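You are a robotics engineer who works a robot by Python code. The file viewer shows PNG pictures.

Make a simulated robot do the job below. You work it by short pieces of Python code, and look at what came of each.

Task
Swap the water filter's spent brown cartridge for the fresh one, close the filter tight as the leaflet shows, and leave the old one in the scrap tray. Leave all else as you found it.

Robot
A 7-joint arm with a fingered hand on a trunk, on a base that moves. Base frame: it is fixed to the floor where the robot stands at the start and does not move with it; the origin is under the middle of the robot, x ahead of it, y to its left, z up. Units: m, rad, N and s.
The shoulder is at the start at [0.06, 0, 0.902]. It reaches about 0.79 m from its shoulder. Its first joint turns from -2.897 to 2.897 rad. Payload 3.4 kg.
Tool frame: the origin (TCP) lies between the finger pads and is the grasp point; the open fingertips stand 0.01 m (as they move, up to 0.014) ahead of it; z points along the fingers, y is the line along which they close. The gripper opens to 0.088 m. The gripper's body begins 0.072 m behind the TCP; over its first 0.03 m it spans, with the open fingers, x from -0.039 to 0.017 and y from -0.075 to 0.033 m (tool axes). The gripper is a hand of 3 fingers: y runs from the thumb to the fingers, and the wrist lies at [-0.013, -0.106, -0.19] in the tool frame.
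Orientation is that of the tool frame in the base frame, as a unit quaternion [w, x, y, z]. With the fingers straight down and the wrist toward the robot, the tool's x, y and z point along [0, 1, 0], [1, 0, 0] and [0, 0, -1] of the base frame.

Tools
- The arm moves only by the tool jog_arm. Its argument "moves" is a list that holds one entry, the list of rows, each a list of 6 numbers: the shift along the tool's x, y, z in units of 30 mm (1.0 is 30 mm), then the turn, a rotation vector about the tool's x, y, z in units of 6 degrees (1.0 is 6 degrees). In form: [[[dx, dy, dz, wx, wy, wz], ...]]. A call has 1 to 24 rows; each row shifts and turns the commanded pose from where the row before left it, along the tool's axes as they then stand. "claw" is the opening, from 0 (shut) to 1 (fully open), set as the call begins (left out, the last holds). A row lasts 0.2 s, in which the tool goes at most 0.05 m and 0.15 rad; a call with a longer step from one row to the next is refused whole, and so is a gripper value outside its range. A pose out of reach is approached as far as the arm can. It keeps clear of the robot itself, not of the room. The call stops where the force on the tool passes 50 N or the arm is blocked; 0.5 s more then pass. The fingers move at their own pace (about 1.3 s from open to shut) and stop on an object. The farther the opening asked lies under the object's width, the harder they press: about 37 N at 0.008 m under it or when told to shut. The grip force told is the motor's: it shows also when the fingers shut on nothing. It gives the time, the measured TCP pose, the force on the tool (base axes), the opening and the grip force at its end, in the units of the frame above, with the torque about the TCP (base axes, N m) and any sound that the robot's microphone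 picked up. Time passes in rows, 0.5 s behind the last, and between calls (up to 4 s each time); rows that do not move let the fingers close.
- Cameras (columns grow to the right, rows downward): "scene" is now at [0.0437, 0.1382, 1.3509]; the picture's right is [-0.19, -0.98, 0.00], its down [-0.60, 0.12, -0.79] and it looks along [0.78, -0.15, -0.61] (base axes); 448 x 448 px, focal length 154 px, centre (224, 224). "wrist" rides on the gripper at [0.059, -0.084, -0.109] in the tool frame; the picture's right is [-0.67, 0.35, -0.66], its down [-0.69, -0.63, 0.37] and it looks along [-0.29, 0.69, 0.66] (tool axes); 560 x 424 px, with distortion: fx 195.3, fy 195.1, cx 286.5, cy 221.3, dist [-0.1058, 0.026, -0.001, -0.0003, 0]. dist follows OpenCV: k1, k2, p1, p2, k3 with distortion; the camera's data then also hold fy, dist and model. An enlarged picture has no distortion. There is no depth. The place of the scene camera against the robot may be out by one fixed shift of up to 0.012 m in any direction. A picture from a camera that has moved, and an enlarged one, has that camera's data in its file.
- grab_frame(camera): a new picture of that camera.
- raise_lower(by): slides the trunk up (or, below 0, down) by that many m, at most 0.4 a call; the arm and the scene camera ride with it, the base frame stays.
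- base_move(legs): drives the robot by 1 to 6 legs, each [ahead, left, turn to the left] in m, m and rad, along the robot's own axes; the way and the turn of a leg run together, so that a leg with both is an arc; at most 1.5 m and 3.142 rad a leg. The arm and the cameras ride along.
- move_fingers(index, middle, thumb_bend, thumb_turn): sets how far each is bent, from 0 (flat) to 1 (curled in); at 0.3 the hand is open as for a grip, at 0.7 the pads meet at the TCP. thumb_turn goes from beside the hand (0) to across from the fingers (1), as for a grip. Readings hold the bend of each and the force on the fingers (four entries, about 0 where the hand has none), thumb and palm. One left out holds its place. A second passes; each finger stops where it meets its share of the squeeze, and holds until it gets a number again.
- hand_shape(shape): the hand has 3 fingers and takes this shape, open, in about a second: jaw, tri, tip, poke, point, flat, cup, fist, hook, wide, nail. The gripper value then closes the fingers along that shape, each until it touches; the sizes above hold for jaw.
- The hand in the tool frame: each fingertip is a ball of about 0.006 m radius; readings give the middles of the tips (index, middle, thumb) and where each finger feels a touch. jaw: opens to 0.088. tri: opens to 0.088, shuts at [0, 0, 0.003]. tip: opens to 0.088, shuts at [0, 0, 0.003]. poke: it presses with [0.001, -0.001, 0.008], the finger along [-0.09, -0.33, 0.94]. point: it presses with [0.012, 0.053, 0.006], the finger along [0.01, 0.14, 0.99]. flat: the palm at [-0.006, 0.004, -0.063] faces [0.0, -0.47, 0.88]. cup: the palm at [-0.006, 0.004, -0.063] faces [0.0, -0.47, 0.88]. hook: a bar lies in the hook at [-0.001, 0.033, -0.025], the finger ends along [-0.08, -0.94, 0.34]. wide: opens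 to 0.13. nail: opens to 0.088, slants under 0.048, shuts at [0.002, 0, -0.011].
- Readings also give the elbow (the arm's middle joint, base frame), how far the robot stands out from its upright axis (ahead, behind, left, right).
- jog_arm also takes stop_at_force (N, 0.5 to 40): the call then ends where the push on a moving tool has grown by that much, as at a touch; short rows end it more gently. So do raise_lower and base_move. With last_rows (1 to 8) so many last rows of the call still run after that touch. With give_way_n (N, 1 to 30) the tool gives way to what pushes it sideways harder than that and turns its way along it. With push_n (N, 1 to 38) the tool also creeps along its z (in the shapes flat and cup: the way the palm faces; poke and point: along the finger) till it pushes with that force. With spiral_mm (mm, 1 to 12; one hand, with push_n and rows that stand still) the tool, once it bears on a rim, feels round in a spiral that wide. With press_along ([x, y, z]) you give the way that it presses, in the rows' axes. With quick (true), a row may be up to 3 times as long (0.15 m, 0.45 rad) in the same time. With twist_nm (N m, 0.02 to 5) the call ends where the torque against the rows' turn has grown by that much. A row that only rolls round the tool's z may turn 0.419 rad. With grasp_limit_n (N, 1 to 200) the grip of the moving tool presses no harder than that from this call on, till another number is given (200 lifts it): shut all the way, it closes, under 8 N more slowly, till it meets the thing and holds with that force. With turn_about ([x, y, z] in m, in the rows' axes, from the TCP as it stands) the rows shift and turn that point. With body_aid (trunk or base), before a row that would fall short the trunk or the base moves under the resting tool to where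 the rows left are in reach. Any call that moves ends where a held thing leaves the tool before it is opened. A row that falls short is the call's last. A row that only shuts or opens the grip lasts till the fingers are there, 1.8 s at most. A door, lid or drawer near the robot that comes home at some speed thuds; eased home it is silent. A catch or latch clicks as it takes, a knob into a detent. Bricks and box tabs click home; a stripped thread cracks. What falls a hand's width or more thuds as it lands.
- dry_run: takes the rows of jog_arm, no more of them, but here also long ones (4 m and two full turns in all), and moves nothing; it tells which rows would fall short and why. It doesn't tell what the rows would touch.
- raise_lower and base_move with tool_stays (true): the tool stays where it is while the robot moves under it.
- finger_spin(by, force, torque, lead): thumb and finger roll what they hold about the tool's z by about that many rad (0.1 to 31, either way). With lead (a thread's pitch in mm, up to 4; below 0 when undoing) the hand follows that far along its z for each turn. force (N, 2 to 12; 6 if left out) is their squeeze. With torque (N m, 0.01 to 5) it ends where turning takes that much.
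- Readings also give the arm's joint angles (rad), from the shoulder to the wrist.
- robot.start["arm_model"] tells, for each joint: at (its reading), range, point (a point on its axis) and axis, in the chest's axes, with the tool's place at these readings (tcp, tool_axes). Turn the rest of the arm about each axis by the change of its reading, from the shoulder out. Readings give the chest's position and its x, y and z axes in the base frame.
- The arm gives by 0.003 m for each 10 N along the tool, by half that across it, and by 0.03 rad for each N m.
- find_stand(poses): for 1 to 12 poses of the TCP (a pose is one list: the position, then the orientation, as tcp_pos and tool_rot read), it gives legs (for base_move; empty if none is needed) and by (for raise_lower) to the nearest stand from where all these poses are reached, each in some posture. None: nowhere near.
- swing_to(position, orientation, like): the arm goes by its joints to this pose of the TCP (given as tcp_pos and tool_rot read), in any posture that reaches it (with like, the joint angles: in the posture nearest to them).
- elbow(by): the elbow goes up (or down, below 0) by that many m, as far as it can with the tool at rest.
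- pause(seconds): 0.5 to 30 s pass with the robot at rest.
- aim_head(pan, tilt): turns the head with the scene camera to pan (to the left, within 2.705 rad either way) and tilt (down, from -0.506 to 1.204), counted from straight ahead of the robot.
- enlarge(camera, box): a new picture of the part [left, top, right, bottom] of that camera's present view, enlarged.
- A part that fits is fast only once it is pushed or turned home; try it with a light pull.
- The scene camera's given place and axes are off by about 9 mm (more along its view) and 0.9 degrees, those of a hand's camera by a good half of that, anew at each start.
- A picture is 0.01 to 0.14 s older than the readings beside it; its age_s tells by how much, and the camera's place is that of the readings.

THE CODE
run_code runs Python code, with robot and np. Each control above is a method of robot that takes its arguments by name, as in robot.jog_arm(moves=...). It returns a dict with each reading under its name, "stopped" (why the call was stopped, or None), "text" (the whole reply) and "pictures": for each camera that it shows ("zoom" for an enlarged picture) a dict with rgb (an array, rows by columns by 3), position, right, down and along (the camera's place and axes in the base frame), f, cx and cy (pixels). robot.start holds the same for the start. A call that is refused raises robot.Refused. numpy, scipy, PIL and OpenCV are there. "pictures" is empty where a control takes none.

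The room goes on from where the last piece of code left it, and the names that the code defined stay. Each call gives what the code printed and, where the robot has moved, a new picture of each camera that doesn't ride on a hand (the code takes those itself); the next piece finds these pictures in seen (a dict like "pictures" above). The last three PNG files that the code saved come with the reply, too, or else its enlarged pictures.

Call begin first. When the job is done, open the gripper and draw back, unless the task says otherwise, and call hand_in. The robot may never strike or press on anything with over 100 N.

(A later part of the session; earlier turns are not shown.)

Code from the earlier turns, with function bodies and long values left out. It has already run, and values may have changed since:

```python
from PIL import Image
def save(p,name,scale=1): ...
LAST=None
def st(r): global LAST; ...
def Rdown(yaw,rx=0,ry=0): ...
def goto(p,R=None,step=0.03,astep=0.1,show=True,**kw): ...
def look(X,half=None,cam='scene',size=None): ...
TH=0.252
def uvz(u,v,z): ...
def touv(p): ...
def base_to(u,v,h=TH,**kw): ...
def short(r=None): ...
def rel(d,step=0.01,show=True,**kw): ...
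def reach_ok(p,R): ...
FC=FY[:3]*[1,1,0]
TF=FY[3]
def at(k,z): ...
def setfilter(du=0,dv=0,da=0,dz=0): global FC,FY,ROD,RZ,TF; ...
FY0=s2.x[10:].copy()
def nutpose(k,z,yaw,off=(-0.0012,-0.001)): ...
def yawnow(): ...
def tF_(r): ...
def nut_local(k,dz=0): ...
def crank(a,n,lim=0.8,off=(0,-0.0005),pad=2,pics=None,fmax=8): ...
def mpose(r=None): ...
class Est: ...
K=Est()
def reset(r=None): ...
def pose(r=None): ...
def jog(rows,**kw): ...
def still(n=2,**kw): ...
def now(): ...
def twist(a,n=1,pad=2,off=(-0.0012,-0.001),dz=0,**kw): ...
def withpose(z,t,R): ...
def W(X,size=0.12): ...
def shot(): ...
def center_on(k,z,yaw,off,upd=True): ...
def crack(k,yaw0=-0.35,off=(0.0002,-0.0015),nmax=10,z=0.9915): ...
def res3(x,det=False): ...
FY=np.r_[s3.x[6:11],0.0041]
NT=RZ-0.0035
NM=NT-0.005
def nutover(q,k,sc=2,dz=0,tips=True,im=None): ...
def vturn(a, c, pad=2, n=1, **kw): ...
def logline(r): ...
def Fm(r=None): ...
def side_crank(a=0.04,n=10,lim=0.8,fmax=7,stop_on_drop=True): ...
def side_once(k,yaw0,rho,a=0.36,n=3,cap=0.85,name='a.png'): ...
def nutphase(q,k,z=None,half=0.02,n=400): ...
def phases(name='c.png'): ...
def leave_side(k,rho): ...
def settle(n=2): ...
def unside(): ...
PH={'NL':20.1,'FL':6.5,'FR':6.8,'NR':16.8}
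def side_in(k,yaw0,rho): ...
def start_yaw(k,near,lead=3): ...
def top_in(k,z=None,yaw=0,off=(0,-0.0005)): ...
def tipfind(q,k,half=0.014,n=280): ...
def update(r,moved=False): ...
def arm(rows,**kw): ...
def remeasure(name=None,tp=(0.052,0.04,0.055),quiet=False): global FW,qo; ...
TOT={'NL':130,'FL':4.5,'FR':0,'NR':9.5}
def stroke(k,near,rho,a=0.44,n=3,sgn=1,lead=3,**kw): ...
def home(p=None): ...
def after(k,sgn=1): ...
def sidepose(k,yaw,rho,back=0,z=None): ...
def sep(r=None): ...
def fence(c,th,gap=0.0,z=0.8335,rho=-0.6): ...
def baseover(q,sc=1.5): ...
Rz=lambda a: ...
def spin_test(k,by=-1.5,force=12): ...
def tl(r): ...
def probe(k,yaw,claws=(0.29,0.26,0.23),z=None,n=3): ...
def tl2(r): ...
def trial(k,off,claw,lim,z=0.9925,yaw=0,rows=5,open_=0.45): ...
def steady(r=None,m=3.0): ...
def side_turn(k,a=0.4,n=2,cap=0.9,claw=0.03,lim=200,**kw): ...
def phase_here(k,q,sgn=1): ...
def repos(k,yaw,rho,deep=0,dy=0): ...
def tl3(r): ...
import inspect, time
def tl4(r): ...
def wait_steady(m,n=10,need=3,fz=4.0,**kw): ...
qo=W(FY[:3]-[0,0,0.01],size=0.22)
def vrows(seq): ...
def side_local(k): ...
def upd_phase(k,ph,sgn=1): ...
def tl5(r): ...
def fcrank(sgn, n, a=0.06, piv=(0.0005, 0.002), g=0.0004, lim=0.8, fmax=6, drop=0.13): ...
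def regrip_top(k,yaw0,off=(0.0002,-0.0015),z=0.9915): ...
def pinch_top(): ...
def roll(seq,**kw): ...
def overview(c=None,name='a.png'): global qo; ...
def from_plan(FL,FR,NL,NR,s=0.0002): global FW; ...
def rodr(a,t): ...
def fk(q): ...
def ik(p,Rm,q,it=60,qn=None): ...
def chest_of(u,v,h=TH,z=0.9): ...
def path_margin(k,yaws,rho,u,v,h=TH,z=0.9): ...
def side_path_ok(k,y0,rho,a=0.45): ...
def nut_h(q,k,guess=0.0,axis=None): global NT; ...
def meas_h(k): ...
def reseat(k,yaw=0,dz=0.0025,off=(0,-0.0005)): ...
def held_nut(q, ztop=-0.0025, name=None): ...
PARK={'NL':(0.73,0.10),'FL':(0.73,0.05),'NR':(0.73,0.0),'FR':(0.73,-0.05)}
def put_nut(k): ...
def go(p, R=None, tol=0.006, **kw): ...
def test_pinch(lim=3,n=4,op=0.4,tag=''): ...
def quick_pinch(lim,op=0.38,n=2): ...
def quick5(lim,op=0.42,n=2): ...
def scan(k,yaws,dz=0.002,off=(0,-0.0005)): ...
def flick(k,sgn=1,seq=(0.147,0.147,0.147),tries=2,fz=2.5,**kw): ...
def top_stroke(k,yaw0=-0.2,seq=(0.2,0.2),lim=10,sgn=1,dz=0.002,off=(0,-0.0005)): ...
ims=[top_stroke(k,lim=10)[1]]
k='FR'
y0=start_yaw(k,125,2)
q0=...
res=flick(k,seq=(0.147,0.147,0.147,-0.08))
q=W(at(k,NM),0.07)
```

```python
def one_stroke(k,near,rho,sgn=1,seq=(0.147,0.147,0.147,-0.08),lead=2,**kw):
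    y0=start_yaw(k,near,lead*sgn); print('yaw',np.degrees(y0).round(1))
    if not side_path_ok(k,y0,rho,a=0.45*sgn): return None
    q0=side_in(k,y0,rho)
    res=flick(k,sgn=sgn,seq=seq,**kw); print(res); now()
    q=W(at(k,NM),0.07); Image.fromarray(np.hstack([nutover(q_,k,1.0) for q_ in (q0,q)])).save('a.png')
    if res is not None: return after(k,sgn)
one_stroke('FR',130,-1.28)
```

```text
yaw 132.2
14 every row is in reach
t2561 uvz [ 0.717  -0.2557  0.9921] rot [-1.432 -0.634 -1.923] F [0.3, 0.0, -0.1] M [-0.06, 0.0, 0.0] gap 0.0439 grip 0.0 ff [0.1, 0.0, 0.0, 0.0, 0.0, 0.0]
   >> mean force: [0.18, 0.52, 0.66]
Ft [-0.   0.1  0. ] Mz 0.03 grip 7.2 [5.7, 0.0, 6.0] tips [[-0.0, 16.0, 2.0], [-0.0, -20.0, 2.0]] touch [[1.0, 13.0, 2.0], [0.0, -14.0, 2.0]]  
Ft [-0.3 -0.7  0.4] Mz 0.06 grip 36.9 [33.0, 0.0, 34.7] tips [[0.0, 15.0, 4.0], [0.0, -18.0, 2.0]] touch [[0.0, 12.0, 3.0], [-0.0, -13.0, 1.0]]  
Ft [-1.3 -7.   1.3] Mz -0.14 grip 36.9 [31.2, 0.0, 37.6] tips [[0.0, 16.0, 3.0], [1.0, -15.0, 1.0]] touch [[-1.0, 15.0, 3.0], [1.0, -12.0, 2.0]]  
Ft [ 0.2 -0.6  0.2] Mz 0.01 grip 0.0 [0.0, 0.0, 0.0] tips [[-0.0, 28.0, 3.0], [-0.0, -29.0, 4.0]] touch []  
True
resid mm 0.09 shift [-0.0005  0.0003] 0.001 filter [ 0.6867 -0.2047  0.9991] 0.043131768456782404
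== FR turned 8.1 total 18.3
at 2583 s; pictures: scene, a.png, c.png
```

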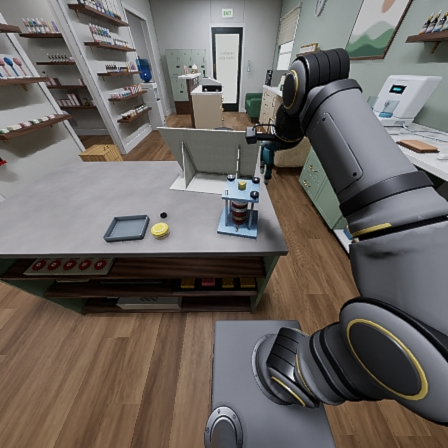

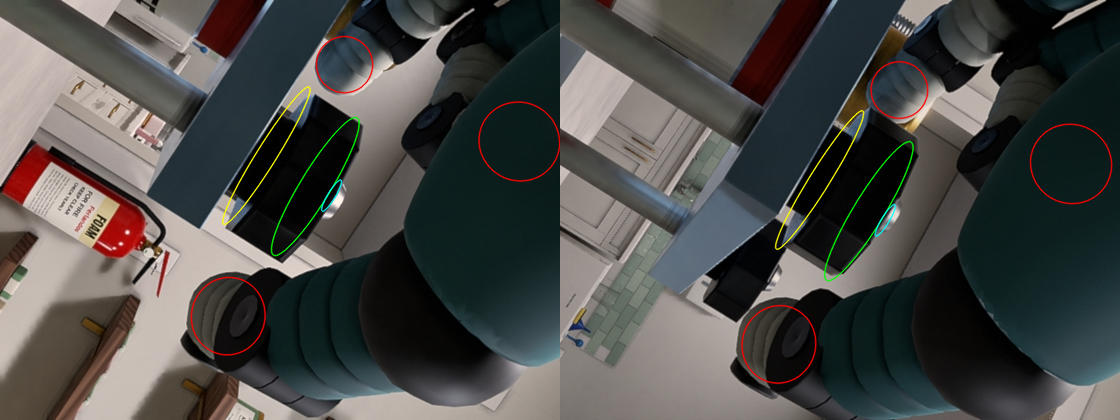

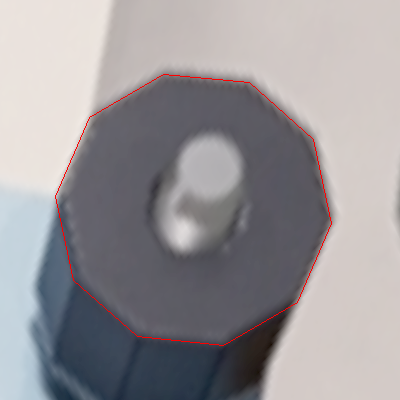

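```python
one_stroke('FR',138,-1.28,seq=(0.147,0.147,0.147,-0.03),lead=0)
```

```text
yaw 138.4
14 would fall short: row 14 (row 14: joint 6 at its end (1 is at the shoulder); short by 0.001 m and 0.052 rad; the last pose is in reach with the trunk moved by 0.15 m; with body_aid the robot looks for a place from which the rows are in reach)
at 2583 s; pictures: scene
```

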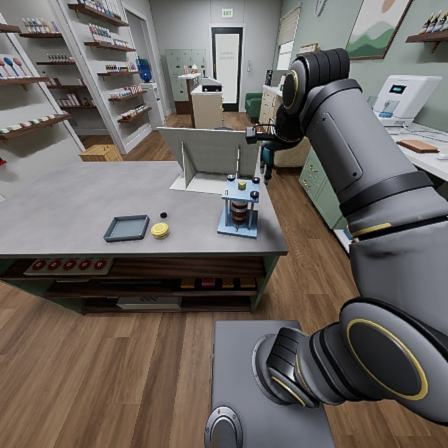

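```python
for v in [-0.3,-0.42,-0.5]:
    for z in [0.815,0.87]:
        oo=path_margin('FR',[138,164],-1.28,0.215,v,z=z); print(v,z,[(round(o[0],2),round(o[1],3)) for o in oo])
go(uvz(0.66,-0.22,1.08),Rdown(TH)); base_to(0.215,-0.43); reset()
r=st(robot.raise_lower(by=0.03)); reset(r)
remeasure(quiet=True)
one_stroke('FR',138,-1.28,seq=(0.147,0.147,0.147,-0.03),lead=0)
```

```text
-0.3 0.815 [(-1, np.float64(0.078)), (-1, np.float64(0.015))]
-0.3 0.87 [(np.float64(0.07), np.float64(0.088)), (np.float64(0.08), np.float64(0.053))]
-0.42 0.815 [(-1, np.float64(0.103)), (np.float64(0.28), np.float64(0.049))]
-0.42 0.87 [(np.float64(0.31), np.float64(0.104)), (np.float64(0.24), np.float64(0.069))]
-0.5 0.815 [(-1, np.float64(0.1)), (np.float64(0.3), np.float64(0.047))]
-0.5 0.87 [(-1, np.float64(0.103)), (np.float64(0.14), np.float64(0.065))]
time_s 2586.3 | tcp_pos [0.7296, -0.1704, 1.079] | tool_rot [0.0, 0.608, 0.794, -0.001] | ft_force [1.2, 0.1, -0.9] | moment [0.02, 0.0, -0.01] | finger_gap 0.0438 | finger_force 0.0 | robot x, y, heading [0.3184, -0.3629, 0.253] | stopped: None
base uv [ 0.2179 -0.4308  0.    ]
resid mm 0.1 shift [-0.0004  0.0006] -0.003 filter [ 0.6866 -0.2046  0.9991] 0.04259113639719959
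yaw 138.3
14 every row is in reach
t2608 uvz [ 0.717  -0.2558  0.9921] rot [-1.492 -0.568 -2.005] F [-0.4, -0.2, 0.4] M [-0.01, 0.04, 0.01] gap 0.0438 grip 0.0 ff [0.0, 0.0, 0.1, 0.0, 0.0, 0.1]
   >> mean force: [-0.26, -0.54, 0.09]
Ft [-0.2  0.  -0. ] Mz 0.03 grip 6.9 [6.9, 0.1, 6.4] tips [[-0.0, 16.0, 3.0], [-0.0, -19.0, 3.0]] touch [[-0.0, 13.0, 4.0], [0.0, -14.0, 3.0]]  
Ft [ 1.4 -0.3 -5.1] Mz 0.03 grip 36.8 [32.4, 0.0, 32.7] tips [[1.0, 12.0, 3.0], [0.0, -13.0, 1.0]] touch [[-1.0, 13.0, 5.0], [0.0, -14.0, 2.0]]  
  retry [ 1.4 -0.3 -5.1]
Ft [-0.2 -0.1 -0.5] Mz 0.0 grip 7.2 [6.8, 0.0, 7.9] tips [[0.0, 16.0, 4.0], [0.0, -19.0, 2.0]] touch [[-0.0, 13.0, 4.0], [-0.0, -15.0, 4.0]]  
Ft [ 1.2 -1.5 -3.5] Mz 0.02 grip 37.1 [31.8, 0.1, 34.7] tips [[-0.0, 15.0, 4.0], [1.0, -18.0, 1.0]] touch [[0.0, 13.0, 4.0], [-0.0, -14.0, 2.0]]  
  retry [ 1.2 -1.5 -3.5]
False
resid mm 0.12 shift [-0.0002 -0.0005] -0.0 filter [ 0.6866 -0.2047  0.9991] 0.04252432386309668
== FR turned 5.1 total 23.4
at 2639 s; pictures: scene, a.png, c.png
```

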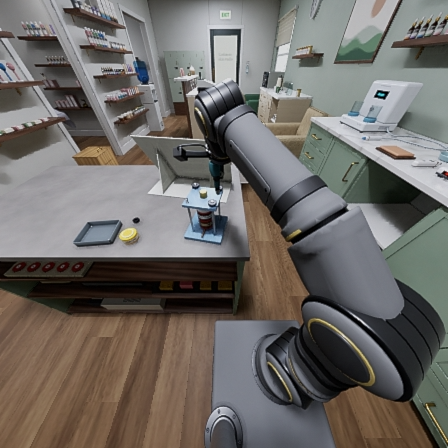

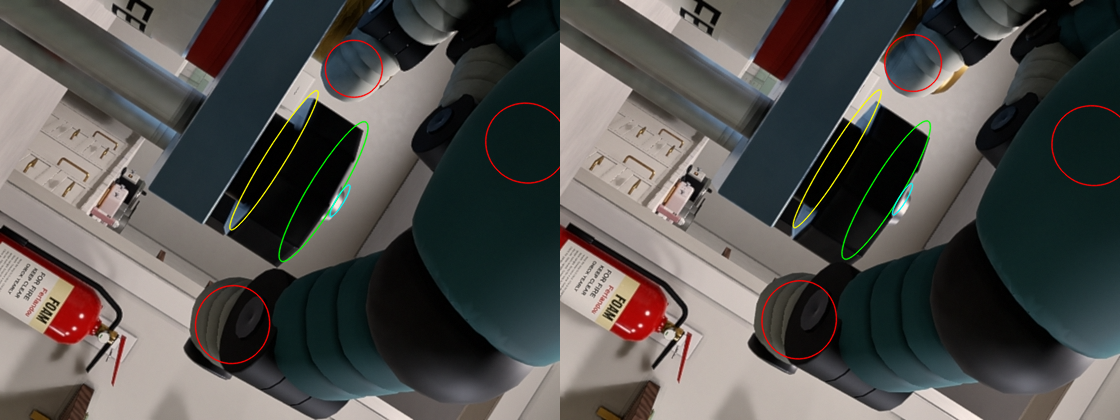

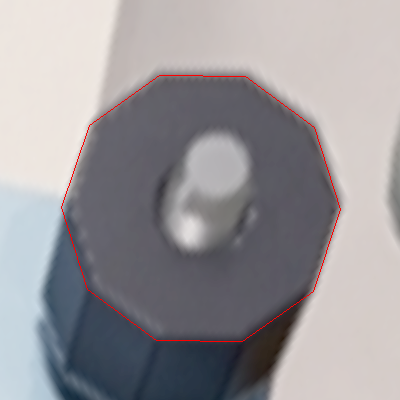

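```python
k='FR'; q0=top_in(k,z=NM+0.002,yaw=-0.2); still(2,claw=0.37)
PH[k]=side_local(k)[2]; print(PH[k])
ims=[top_stroke(k,lim=14)[1]]
Image.fromarray(np.hstack(ims)).save('b.png')
```

```text
rod in tool [ 0.  -0.3 -6.7] z 0.9924 vs model [0.6 0.3]
29.996809477558937
Ft [-0.3  0.9  0.5] Mz -0.1 grip 12.7 [7.7, 0.0, 7.4] tips [[0.0, 18.0, 2.0], [2.0, -17.0, 2.0]] touch [[0.0, 14.0, 3.0], [2.0, -12.0, 2.0]]  
== turned 0.6 total 24.0 rod off [0.7 0.4]
at 2649 s; pictures: scene, b.png
```

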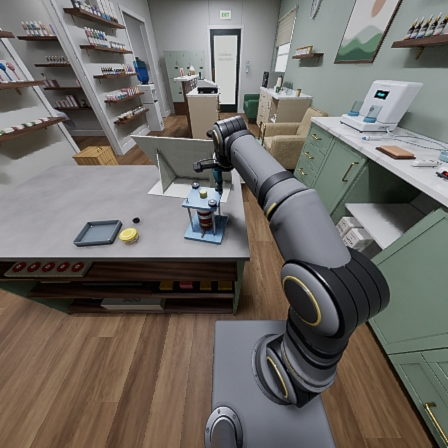

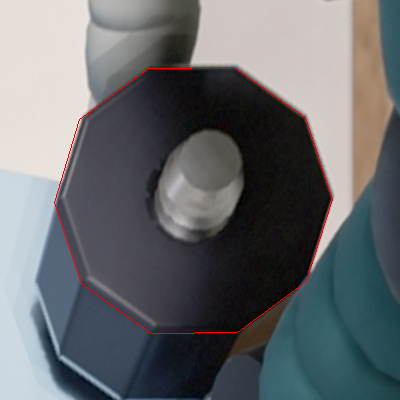

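```python
still(2,claw=0.5); rel([0,0,0.04],show=False); go(uvz(0.68,-0.28,1.05),Rdown(TH))
one_stroke('FR',140,-1.28,seq=(0.147,0.147,0.147,-0.03),lead=-2,fz=3.2,tries=3)
```

```text
yaw 142.6
14 every row is in reach
t2668 uvz [ 0.7171 -0.256   0.9921] rot [-1.534 -0.52  -2.061] F [0.0, 0.0, -0.5] M [-0.01, -0.04, -0.03] gap 0.0435 grip 0.1 ff [0.0, 0.0, 0.0, 0.0, 0.0, 0.0]
   >> mean force: [-0.06, 0.01, 0.15]
Ft [-0.3 -1.   0.4] Mz -0.02 grip 6.8 [6.0, 0.1, 8.2] tips [[-0.0, 18.0, 4.0], [-0.0, -19.0, 3.0]] touch [[-0.0, 13.0, 3.0], [-0.0, -15.0, 2.0]]  
Ft [-0.9 -2.2  1.9] Mz 0.14 grip 37.6 [32.2, 0.1, 35.6] tips [[-0.0, 16.0, 3.0], [0.0, -17.0, 3.0]] touch [[0.0, 13.0, 3.0], [1.0, -14.0, 2.0]]  
Ft [-2.6 -4.1  2.1] Mz -0.07 grip 36.7 [31.6, 0.0, 35.8] tips [[-0.0, 16.0, 3.0], [0.0, -16.0, 2.0]] touch [[-0.0, 13.0, 4.0], [0.0, -13.0, 2.0]]  
Ft [-0.1 -0.5 -0.1] Mz -0.02 grip 0.0 [0.0, 0.0, 0.0] tips [[-0.0, 28.0, 3.0], [-0.0, -29.0, 2.0]] touch []  
True
resid mm 0.12 shift [-0.0003  0.0006] -0.0 filter [ 0.6865 -0.2045  0.9991] 0.042496417870400274
== FR turned 16.9 total 40.9
at 2692 s; pictures: scene, a.png, c.png
```

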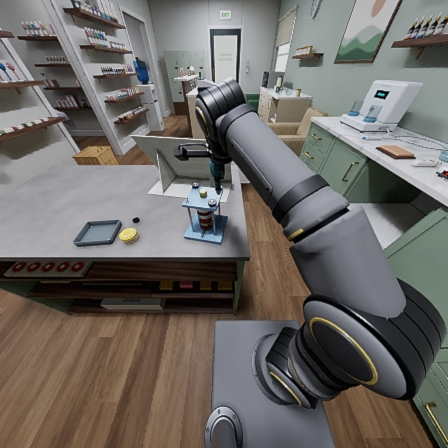

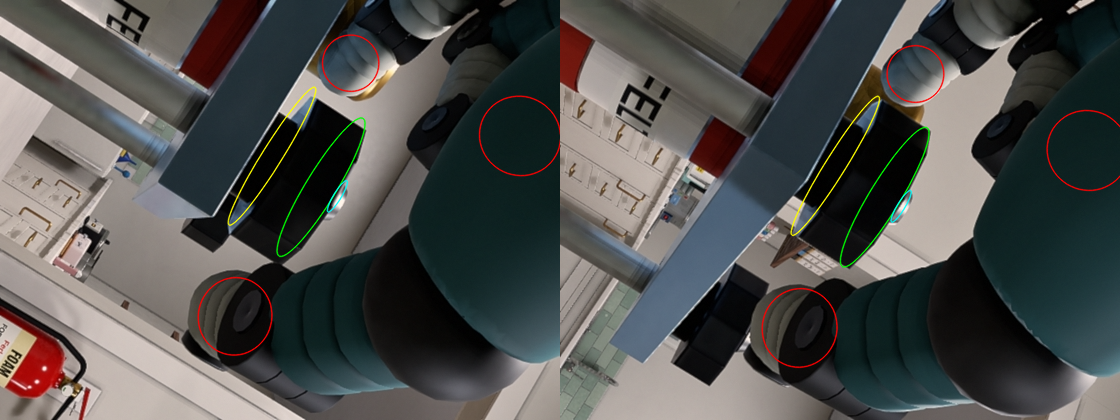

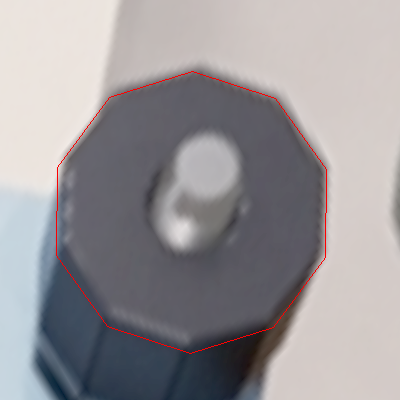

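```python
one_stroke('FR',126,-1.28,seq=(0.147,0.147,0.147,0.1),lead=-1,fz=3.2,tries=3)
```

```text
yaw 124.5
13 every row is in reach
t2707 uvz [ 0.7168 -0.2549  0.9923] rot [-1.354 -0.71  -1.818] F [0.0, -0.4, 0.0] M [-0.02, 0.01, 0.01] gap 0.0439 grip 0.2 ff [0.0, 0.0, 0.1, 0.0, 0.1, 0.0]
   >> mean force: [0.28, 0.03, 0.24]
Ft [-0.5 -0.6  0.4] Mz 0.01 grip 7.0 [4.5, 0.1, 6.0] tips [[1.0, 18.0, 3.0], [-0.0, -18.0, 2.0]] touch [[1.0, 14.0, 2.0], [0.0, -13.0, 2.0]]  
Ft [-1.5 -1.7  4. ] Mz 0.03 grip 36.2 [30.6, 0.0, 32.6] tips [[-0.0, 16.0, 2.0], [0.0, -16.0, 2.0]] touch [[-1.0, 14.0, 2.0], [0.0, -13.0, 0.0]]  
  retry [-1.5 -1.7  4. ]
Ft [-0.2  0.6  0.1] Mz -0.03 grip 6.8 [7.3, 0.0, 6.0] tips [[0.0, 17.0, 3.0], [-1.0, -19.0, 2.0]] touch [[0.0, 14.0, 3.0], [0.0, -14.0, 2.0]]  
Ft [ 0.7  0.2 -2.8] Mz -0.02 grip 36.7 [31.7, 0.0, 31.9] tips [[-0.0, 16.0, 3.0], [-0.0, -16.0, 2.0]] touch [[1.0, 14.0, 5.0], [0.0, -13.0, 4.0]]  
Ft [ 1.7 -1.8 -4.5] Mz -0.06 grip 37.3 [30.8, 0.0, 32.6] tips [[0.0, 17.0, 3.0], [-0.0, -15.0, 2.0]] touch [[0.0, 14.0, 4.0], [-1.0, -12.0, 4.0]]  
Ft [-0.   0.1 -0.4] Mz -0.02 grip 0.1 [0.0, 0.0, 0.1] tips [[0.0, 29.0, 4.0], [0.0, -28.0, 3.0]] touch []  
True
resid mm 0.14 shift [0.0004 0.0001] 0.0 filter [ 0.6866 -0.2045  0.9991] 0.042502030481347944
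== FR turned 26.0 total 67.0
at 2739 s; pictures: scene, a.png, c.png
```

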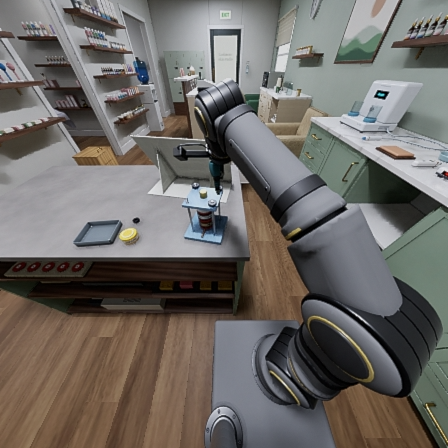

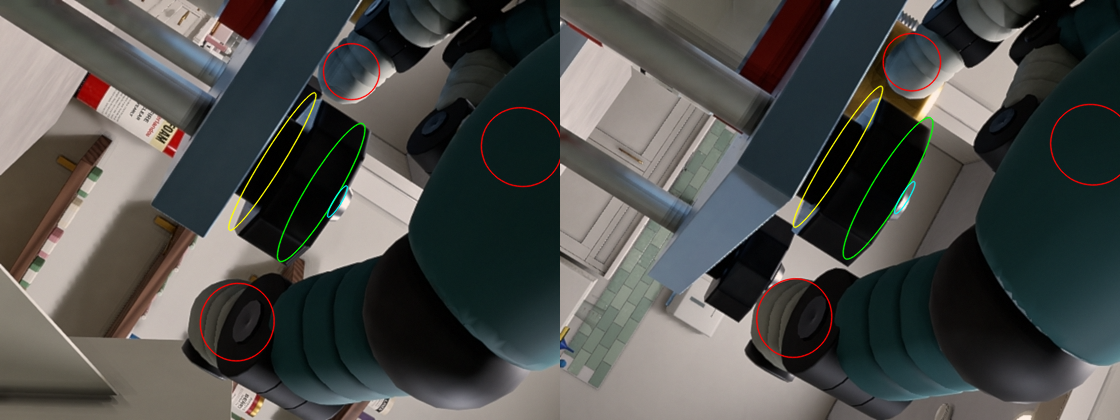

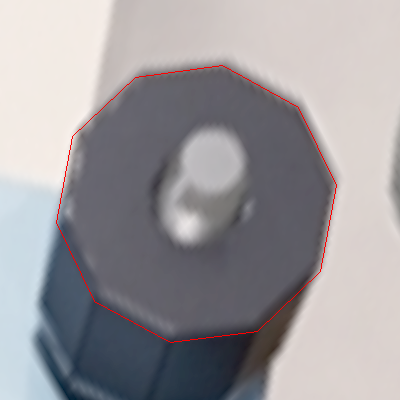

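```python
go(uvz(0.66,-0.3,1.1),Rdown(TH)); r=st(robot.raise_lower(by=0.9-LAST['chest position'][2])); reset(r)
base_to(0.223,-0.14); reset(); home(); remeasure(); phases('c.png')
def spin(k,by,force=5,**kw):
    w0=time.time(); z0=LAST['tcp_pos'][2]; t0=LAST['time_s']
    r=st(robot.finger_spin(by=by,force=force,lead=1.3*np.sign(by),**kw)); reset(r)
    print(k,'rolled',r['fingers rolled'],'strokes',r['strokes'],'dt %.0f'%(r['time_s']-t0),'dz %.4f'%(r['tcp_pos'][2]-z0),'wall %.0f'%(time.time()-w0),'yaw %.2f'%yawnow(),r['stopped'],r.get('sound','')); return r
k='FR'; H={'NL':0.0,'FL':0.0002,'FR':0.0002,'NR':0.0003}
q0=top_in(k,z=NM+0.002); still(2,claw=0.37); r=still(2,claw=0,grasp_limit_n=6); tl4(r); still(2,claw=0.37)
def hand_stroke(k,y0,y1,lim=8,dz=0.002,off=(0,-0.0005),step=0.3,pitch=0.0013,**kw):
    # one wrist stroke from above; returns the reading at its end, fingers still shut
    p,R=nutpose(k,NM+H[k]+dz,y0,off=off); go(p,R,astep=0.145); go(p,R)
    n=int(np.ceil(abs(y1-y0)/step)); a=(y1-y0)/n
    r=still(2,claw=0,grasp_limit_n=lim); s0=sep()
    r=arm([[0,0,float(-a*pitch/6.283/0.03),0,0,float(-a/np.radians(6))]]*n,**kw); print('sep0 %.1f'%(s0*1000),end=' '); tl4(r); return r
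print(robot.dry_run(moves=[[[0,0,0,0,0,1.3/np.radians(6)],[0,0,0,0,0,-2.7/np.radians(6)]]])['text'])
```

```text
time_s 2743.3 | tcp_pos [0.6472, 0.1556, 1.159] | tool_rot [0.003, 0.613, 0.79, 0.0] | ft_force [0.8, -1.0, -0.5] | moment [0.0, 0.01, 0.01] | finger_gap 0.0453 | finger_force 0.0 | robot x, y, heading [0.2484, -0.0741, 0.254] | stopped: None
base uv [ 0.2221 -0.1337  0.    ]
home [0.04, -0.237, 0.154, 1.648, -0.042, 1.086, 0.129] None
resid mm 0.13 shift [-0.0009 -0.0009] 0.0 filter [ 0.6864 -0.2047  0.9991] 0.042545717501947286
from start [ 0.0086 -0.0299] -11.7
{'NL': (np.float64(18.9), np.float64(0.0115)), 'FL': (np.float64(0.2), np.float64(0.0135)), 'FR': (np.float64(1.4), np.float64(0.0134)), 'NR': (np.float64(13.6), np.float64(0.0133))}
  rod in tool [-0.2 -0.4 -7.4] z 0.9917 vs model [ 0.4 -0.6]
  rod in tool [ 0.3 -1.1 -6.2] z 0.9929 vs model [-0.1 -0.2]
  rod in tool [ 0.  -0.8 -6.4] z 0.9927 vs model [-0.2 -0.1]
Ft [-0.1  0.2 -0.4] Mz -0.04 grip 5.5 [5.8, 0.0, 5.5] tips [[2.0, 17.0, 3.0], [-0.0, -19.0, 2.0]] touch [[1.0, 14.0, 4.0], [1.0, -15.0, 2.0]]  
every row is in reach
fingertips at the last pose, as now bent (base frame): [[0.758, -0.046, 0.988], [0.767, -0.07, 1.032], [0.762, -0.091, 0.99]]
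at 2763 s; pictures: scene, c.png
```

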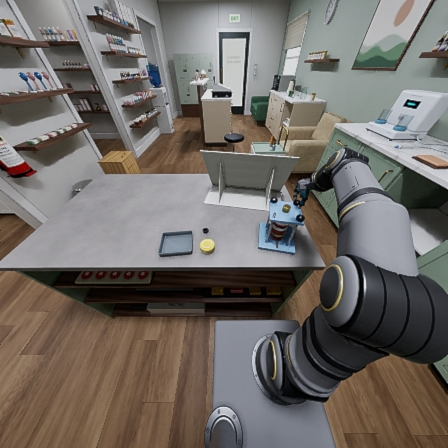

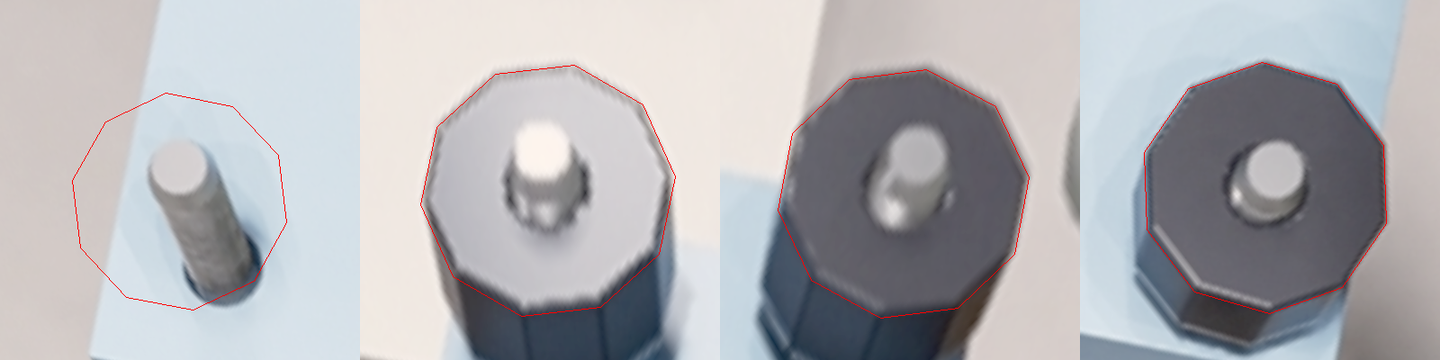

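```python
def spin_round(k,by=-12):
    r=spin(k,by)
    if r['stopped']: return r
    H[k]+=0.00125*-r['fingers rolled']/6.283
    reseat(k,dz=0.002); q,im=meas_h(k); Image.fromarray(nutover(q,k,1.0,dz=H[k])).save('a.png'); Image.fromarray(im).save('b.png'); return r
r=spin_round('FR')
```

```text
FR rolled -9.425 strokes 6 dt 62 dz 0.0025 wall 129 yaw 1.04 None 
FR height 0.0022 phase 12.5 r 0.0133
at 2830 s; pictures: scene, a.png, b.png
```

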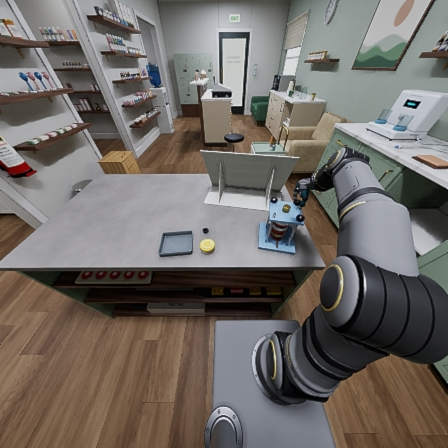

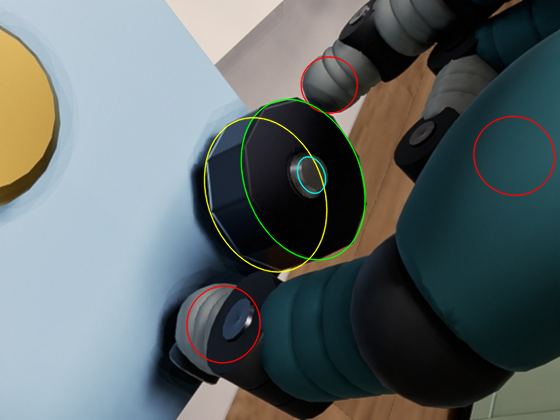

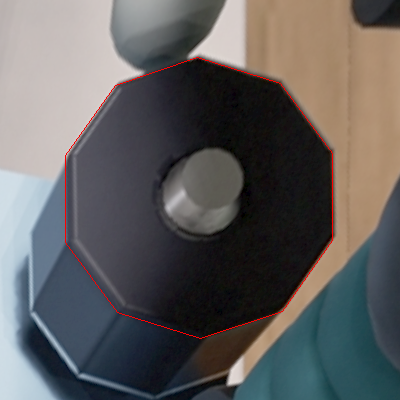

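```python
for i in range(2):
    r=spin_round('FR')
    if r['stopped']: break
tl4(LAST); q=W(pose()[0],0.07); Image.fromarray(nutover(q,k,1.0,dz=pose()[0][2]+0.002-NT)).save('a.png')
```

```text
FR rolled -10.472 strokes 7 dt 71 dz 0.0048 wall 174 yaw 1.04 None 
FR height 0.0037 phase 21.2 r 0.0133
FR rolled -6.283 strokes 4 dt 38 dz 0.0069 wall 156 yaw 1.04 it has come off its thread and is still held 
Ft [-0.   1.4  0.8] Mz 0.0 grip 5.0 [6.0, 0.0, 5.3] tips [[0.0, 17.0, 4.0], [0.0, -18.0, 2.0]] touch [[0.0, 13.0, 4.0], [-0.0, -14.0, 2.0]] it has come off its thread and is still held
at 2944 s; pictures: scene, b.png, a.png
```

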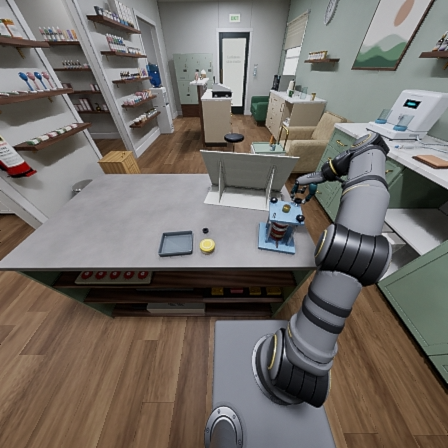

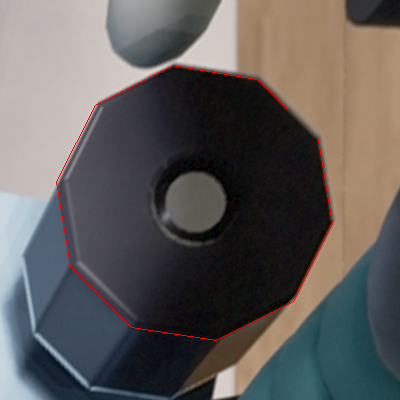

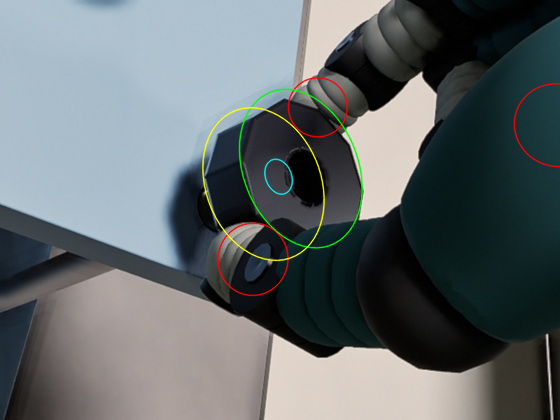

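```python
def lift_nut():
    K.fixedgrip=False; tl4(still(1,claw=0,grasp_limit_n=7))
    for i in range(3): r=rel([0,0,0.007],step=0.004,show=False); tl4(r)
def put_nut(k):
    u,v=PARK[k]; R=Rdown(TH)
    t=pose()[0]; rel([0,0,max(0.001,1.045-t[2])],step=0.01,show=False); go(pose()[0],R,astep=0.12)
    go(uvz(u,v,1.045),R,step=0.025); r=go(uvz(u,v,0.847),R,step=0.025); now(); tl4(LAST)
    r=goto(uvz(u,v,0.828),R,step=0.002,stop_at_force=1.5,show=False); print('set down at',touv(np.array(r['tcp_pos'])),r['stopped'])
    still(5,claw=0.5); K.fixedgrip=True
    rel([0,0,0.03],show=False); now(); q=W(uvz(u,v,0.83),0.08)
    go(uvz(u-0.03,v,1.05),R); return q
lift_nut(); PARK['FR']=(0.73,0.05); PARK['FL']=(0.73,0.0); PARK['NR']=(0.73,-0.05)
q=put_nut('FR'); save(q,'c.png',0.8)
k='FL'; go(uvz(0.7,-0.17,1.05),Rdown(TH)); settle(1); q0=top_in(k,z=NM+0.002); still(2,claw=0.37); r=still(2,claw=0,grasp_limit_n=6); tl4(r); still(2,claw=0.37)
r=spin_round(k)
```

```text
Ft [0.4 0.7 0.4] Mz -0.03 grip 7.1 [7.4, 0.0, 6.5] tips [[-0.0, 16.0, 3.0], [0.0, -18.0, 2.0]] touch [[-0.0, 13.0, 4.0], [-0.0, -14.0, 3.0]]  
Ft [0.5 2.  0. ] Mz 0.0 grip 6.7 [8.2, 0.0, 6.3] tips [[-0.0, 16.0, 3.0], [-1.0, -18.0, 3.0]] touch [[1.0, 13.0, 4.0], [0.0, -14.0, 2.0]]  
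Ft [0.8 0.2 0.2] Mz 0.01 grip 7.1 [7.4, 0.0, 7.2] tips [[-0.0, 16.0, 3.0], [1.0, -20.0, 4.0]] touch [[1.0, 12.0, 4.0], [1.0, -15.0, 3.0]]  
Ft [1.6 0.2 0.4] Mz -0.01 grip 7.0 [7.4, 0.0, 7.2] tips [[-0.0, 16.0, 3.0], [1.0, -20.0, 4.0]] touch [[-0.0, 12.0, 4.0], [1.0, -15.0, 3.0]]  
Ft [ 0.6 -0.3  0.1] Mz -0.02 grip 7.8 [7.2, 0.0, 7.0] tips [[-0.0, 16.0, 3.0], [1.0, -20.0, 4.0]] touch [[1.0, 14.0, 4.0], [1.0, -15.0, 2.0]]  
set down at [0.7304 0.0481 0.8335] stopped in row 10: the force on the tool changed by as much as was asked; the commanded pose now lies on the row's line, as far along as the tool got
  rod in tool [ 0.2 -0.6 -6.4] z 0.9927 vs model [-0.1  0. ]
Ft [-0.1  0.5 -0.1] Mz -0.02 grip 2.8 [3.8, 0.0, 3.2] tips [[-0.0, 17.0, 3.0], [-0.0, -19.0, 1.0]] touch [[2.0, 13.0, 3.0], [1.0, -15.0, 2.0]]  
FL rolled -8.936 strokes 7 dt 77 dz 0.0024 wall 242 yaw 0.60 None 
FL height -0.0010 phase 3.8 r 0.0130
at 3058 s; pictures: scene, c.png, a.png, b.png
```

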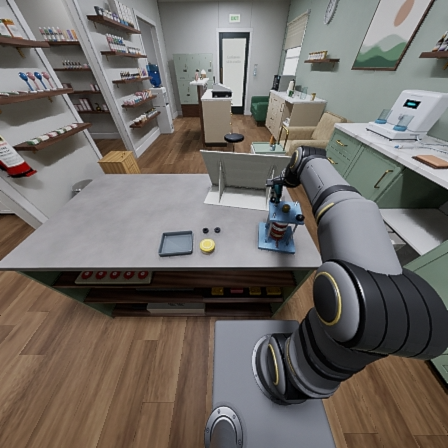

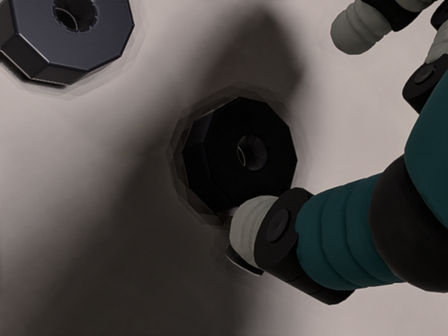

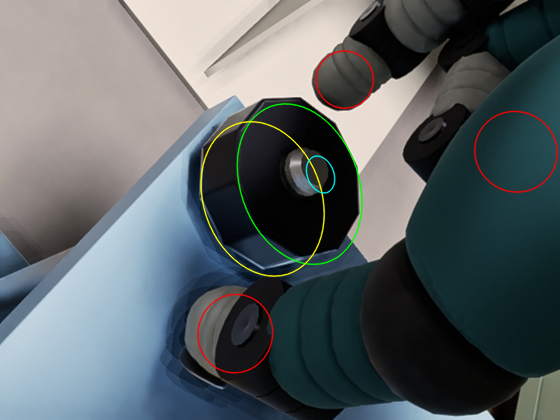

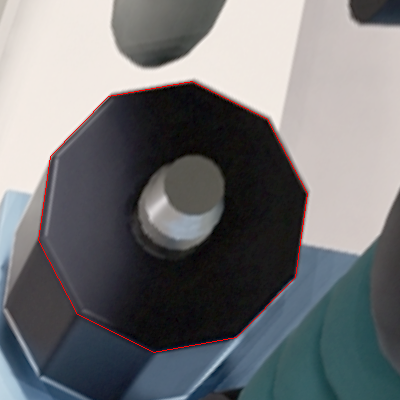

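```python
H['FL']=0.0001; rel([0,0,0.04],show=False); remeasure(); phases('c.png')
k='FL'; PH[k]=(nutphase(qo,k)[0]-np.degrees(TF-TH))%36; TOT[k]=0
one_stroke('FL',-15,-1.35,seq=(0.147,0.147,0.147,-0.03),lead=0,fz=3.2,tries=3)
```

```text
FILTER MOVED
resid mm 0.06 shift [0.0017 0.0013] 0.023 filter [ 0.6881 -0.2034  0.9991] 0.06520912622571869
from start [ 0.0102 -0.0286] -10.4
{'NL': (np.float64(31.9), np.float64(0.0125)), 'FL': (np.float64(2.8), np.float64(0.0135)), 'FR': (np.float64(24.3), np.float64(0.0136)), 'NR': (np.float64(13.3), np.float64(0.0133))}
yaw -25.9
10 every row is in reach
t3080 uvz [ 0.7387 -0.1678  0.9923] rot [ 0.306 -1.325  0.38 ] F [-0.5, 0.5, 0.0] M [0.03, -0.05, 0.0] gap 0.0417 grip 0.1 ff [0.0, 0.0, 0.0, 0.0, 0.0, 0.1]
   >> mean force: [0.11, 0.35, -0.48]
Ft [-0.3  0.3  0.4] Mz 0.03 grip 6.7 [6.3, 0.1, 5.6] tips [[-0.0, 16.0, 4.0], [0.0, -17.0, 2.0]] touch [[1.0, 13.0, 2.0], [-0.0, -14.0, 2.0]]  
Ft [ 3.6 -1.5 -1.9] Mz 0.14 grip 34.5 [0.1, 0.1, 8.5] tips [[4.0, -10.0, -2.0], [-1.0, 16.0, -7.0]] touch [[1.0, 16.0, 1.0]] stopped in row 2: the held thing left the tool; the commanded pose is now the measured one 
  retry [ 3.6 -1.5 -1.9]
Ft [ 0.6  4.7 -4.2] Mz 0.1 grip 5.0 [6.4, 0.0, 0.0] tips [[-0.0, 28.0, 3.0], [-0.0, -20.0, 2.0]] touch [[-1.0, 25.0, 5.0]]  
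  retry [ 0.6  4.7 -4.2]
Ft [-0.   4.2 -2.9] Mz 0.12 grip 4.9 [5.1, 0.0, 0.0] tips [[0.0, 27.0, 4.0], [0.0, -21.0, 2.0]] touch [[-1.0, 24.0, 5.0]]  
  retry [-0.   4.2 -2.9]
False
FILTER MOVED
resid mm 10.83 shift [ 0.0025 -0.0029] -0.039 filter [ 0.6906 -0.2063  0.9991] 0.026489691446723494
== FL turned 23.3 total 23.3
at 3128 s; pictures: scene, a.png, c.png
```

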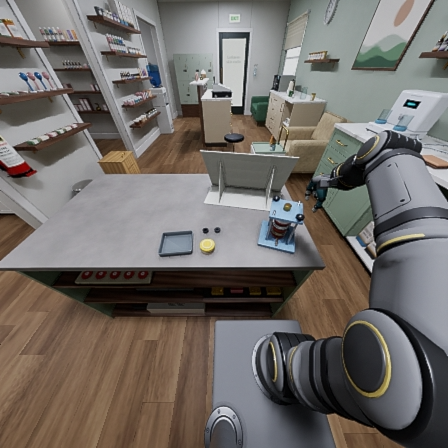

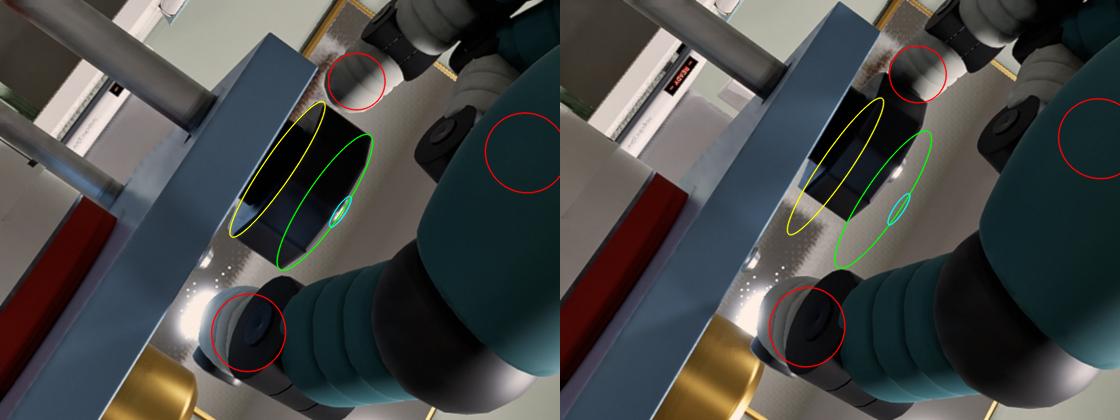

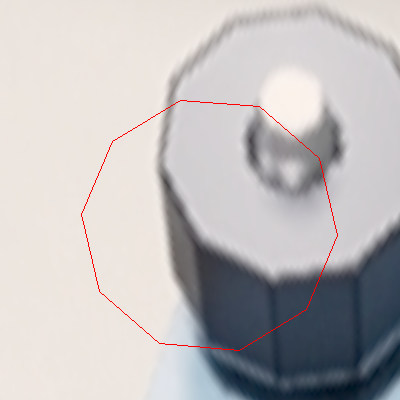

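```python
overview(); print(touv(FY[:3]),TF); save(look(at('K',0.88),size=0.45),'b.png',1.2)
```

```text
[ 0.6906 -0.2063  0.9991] 0.026489691446723494
at 3132 s; pictures: scene, a.png, b.png
```

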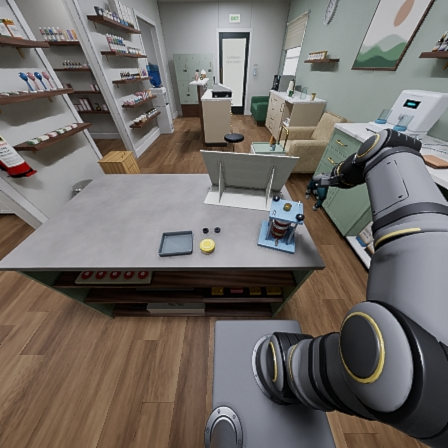

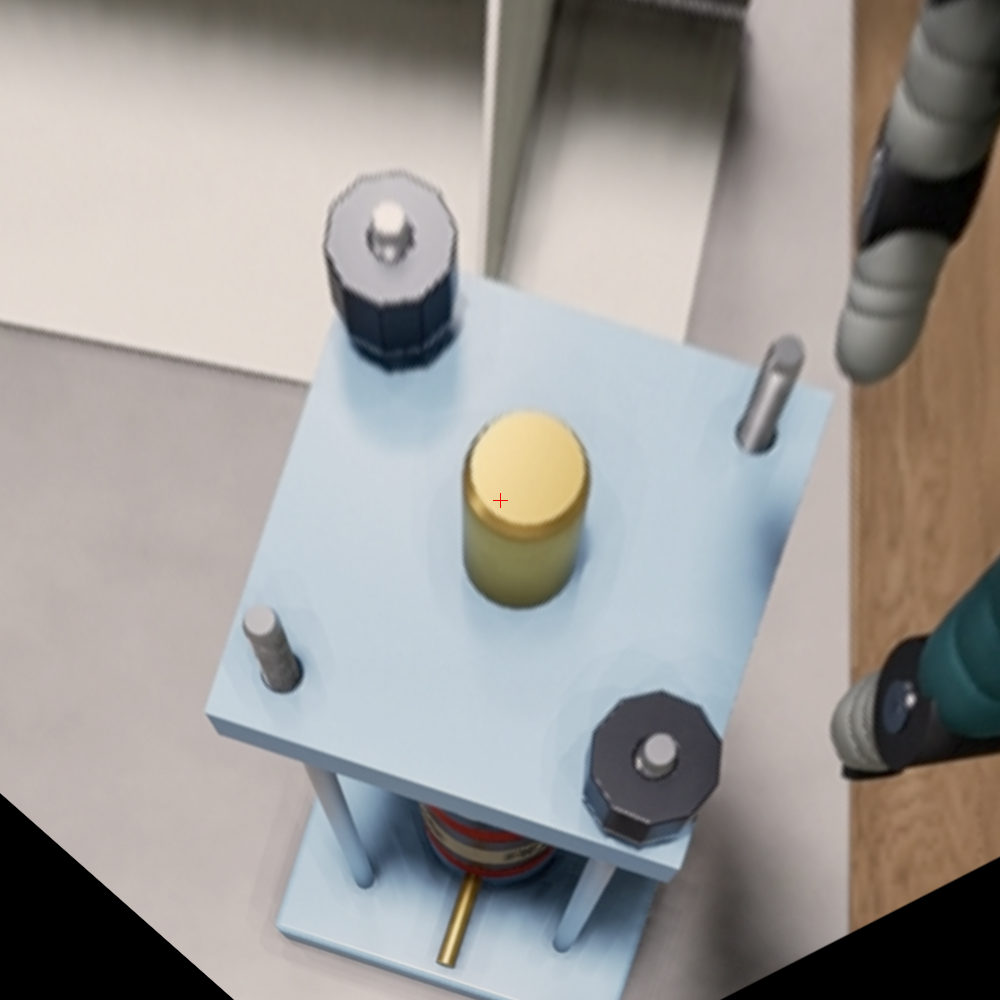

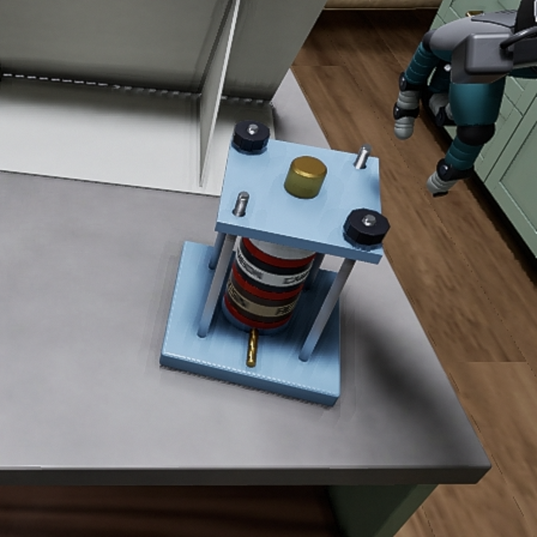

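```python
from_plan((389,217),(789,352),(260,621),(660,750)); remeasure()
PH['FL']=(nutphase(qo,'FL')[0]-np.degrees(TF-TH))%36; print('FL phase',PH['FL'])
def fence2(c,th,gap=0.0,z=0.8308,rho=0.6,along=0.0):
    # tip shape, hand on the right of the base, pushing to the left
    a=np.array([np.cos(th),np.sin(th),0]); b=np.array([-a[1],a[0],0])
    R=Rdown(th,0,rho); p=c*[1,1,0]-b*(0.07+0.007+gap)+a*along-R.apply([0,0,0.002]); p[2]=z; return p,R
still(4,claw=0.95); print(LAST['fingertips'])
p,R=fence2(FC,TF,gap=0.015); print(touv(p)); print(reach_ok(p+uvz(0,-0.03,0.22),R))
go(p+uvz(0,-0.03,0.22),R); go(p+uvz(0,-0.01,0.025),R); now(); settle(1)
r=goto(p,R,step=0.005,stop_at_force=4,show=False); short(r)
save(look(at('K',0.87),size=0.35),'a.png',1.2); save(W(pose()[0],0.16),'b.png',1.2)
```

```text
filter [ 0.6936 -0.2112  0.9991] -0.06299399565803432
resid mm 0.17 shift [0.0008 0.0009] 0.002 filter [ 0.6944 -0.2103  0.9991] -0.06075291459645448
from start [ 0.0166 -0.0355] -17.7
FL phase 8.423688111010467
[[0.0003, 0.0447, 0.0036], [-0.0073, -0.0021, -0.0403], [-0.0003, -0.0484, 0.0021]]
[ 0.6658 -0.2989  0.8308]
True
t3145 uvz [ 0.666  -0.2992  0.8312] rot [-0.094  0.596  0.304] F [-0.4, 0.1, 0.8] M [0.02, -0.03, 0.0] gap 0.0798 grip 0.1 ff [0.1, 0.0, 0.0, 0.0, 0.1, 0.0]
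at 3145 s; pictures: scene, a.png, b.png
```

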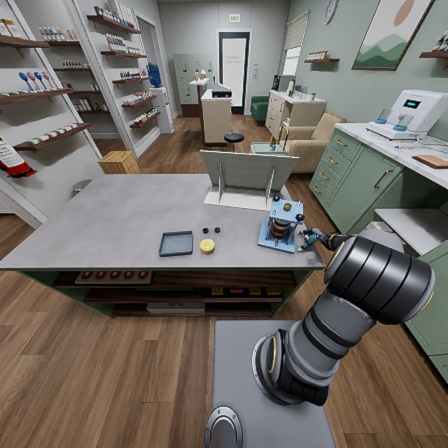

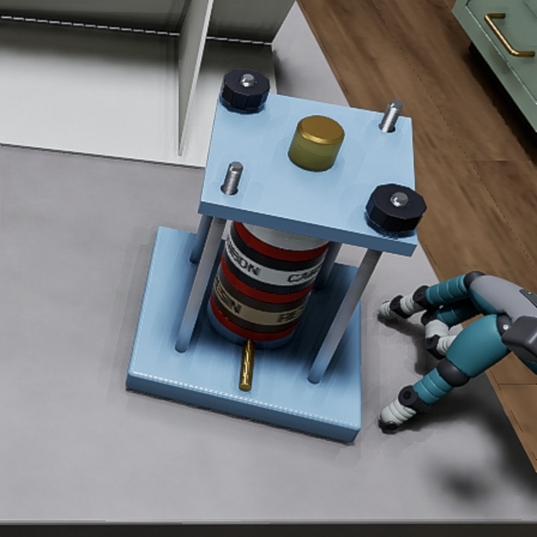

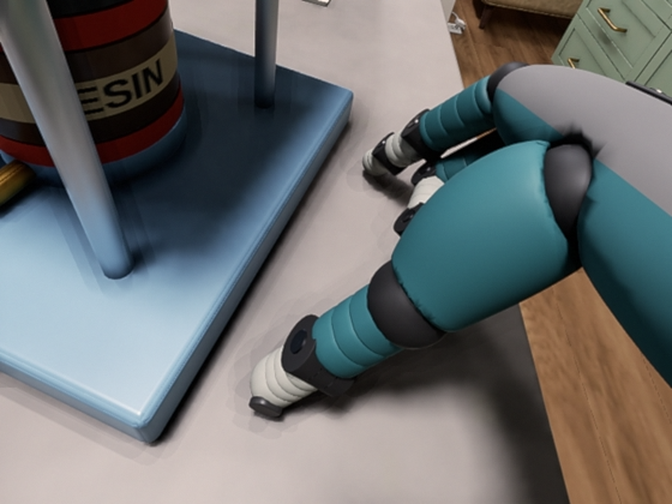

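```python
c0=FC.copy(); th0=TF; c1=FY0[:3]*[1,1,0]+uvz(0.003,0,0); th1=FY0[3]
p,R=fence2(c0,th0,gap=-0.003); r=goto(p,R,step=0.004,show=False); tl(r)
for s in np.linspace(0,1,7)[1:]:
    p,R=fence2(c0+(c1-c0)*s,th0+(th1-th0)*min(1,s*1.15),gap=-0.006); r=goto(p,R,step=0.003,astep=0.025,show=False); tl(r)
    if r['stopped'] or np.linalg.norm(Fm(r))>32: break
rel(uvz(0,-0.035,0.002),show=False); reset(); go(pose()[0]+uvz(0,-0.02,0.23),pose()[1]); still(2,claw=0.5)
setfilter(*touv(c1-c0)[:2],th1-th0); home(); overview()
```

```text
F [-1.8 -3.8  0.4] grip 0.0 gap 0.0798 [2.2, 0.1, 2.2] tips [[-1.0, 47.0, 3.0], [-2.0, -48.0, 2.0]] touch [[3.0, 46.0, 6.0], '-', [2.0, -49.0, 5.0]] 
F [ -8.7 -14.9   0.9] grip 0.0 gap 0.0807 [12.9, 0.0, 4.0] tips [[-4.0, 48.0, 3.0], [-1.0, -47.0, 1.0]] touch [[-1.0, 53.0, 5.0], '-', [3.0, -51.0, 5.0]] 
F [ -3.  -19.5  -1.3] grip 0.1 gap 0.0778 [14.5, 0.0, 3.7] tips [[0.0, 49.0, 2.0], [2.0, -44.0, 2.0]] touch [[3.0, 54.0, 5.0], '-', [5.0, -47.0, 6.0]] 
F [ -1.3 -17.7  -0.1] grip 0.0 gap 0.0767 [16.6, 0.0, 1.5] tips [[0.0, 49.0, 2.0], [2.0, -43.0, 1.0]] touch [[3.0, 55.0, 5.0], '-', [5.0, -49.0, 7.0]] 
F [ -1.7 -20.1   1.9] grip 0.1 gap 0.0782 [20.9, 0.1, 0.0] tips [[-1.0, 47.0, 2.0], [-0.0, -48.0, 2.0]] touch [[1.0, 52.0, 6.0], '-', '-'] 
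F [  0.7 -19.5  -0.7] grip 0.0 gap 0.0785 [20.5, 0.1, 0.0] tips [[1.0, 47.0, 3.0], [0.0, -50.0, 2.0]] touch [[4.0, 52.0, 7.0], '-', '-'] 
F [  2.3 -20.7   0. ] grip 0.1 gap 0.0838 [19.3, 0.0, 0.9] tips [[1.0, 49.0, 2.0], [-2.0, -48.0, 2.0]] touch [[4.0, 53.0, 7.0], '-', [4.0, -48.0, 6.0]] 
filter [ 0.6808 -0.1748  0.9991] 0.24750732129248648
home [0.077, -0.237, 0.187, 1.648, -0.033, 1.086, 0.127] None
at 3168 s; pictures: scene, a.png
```

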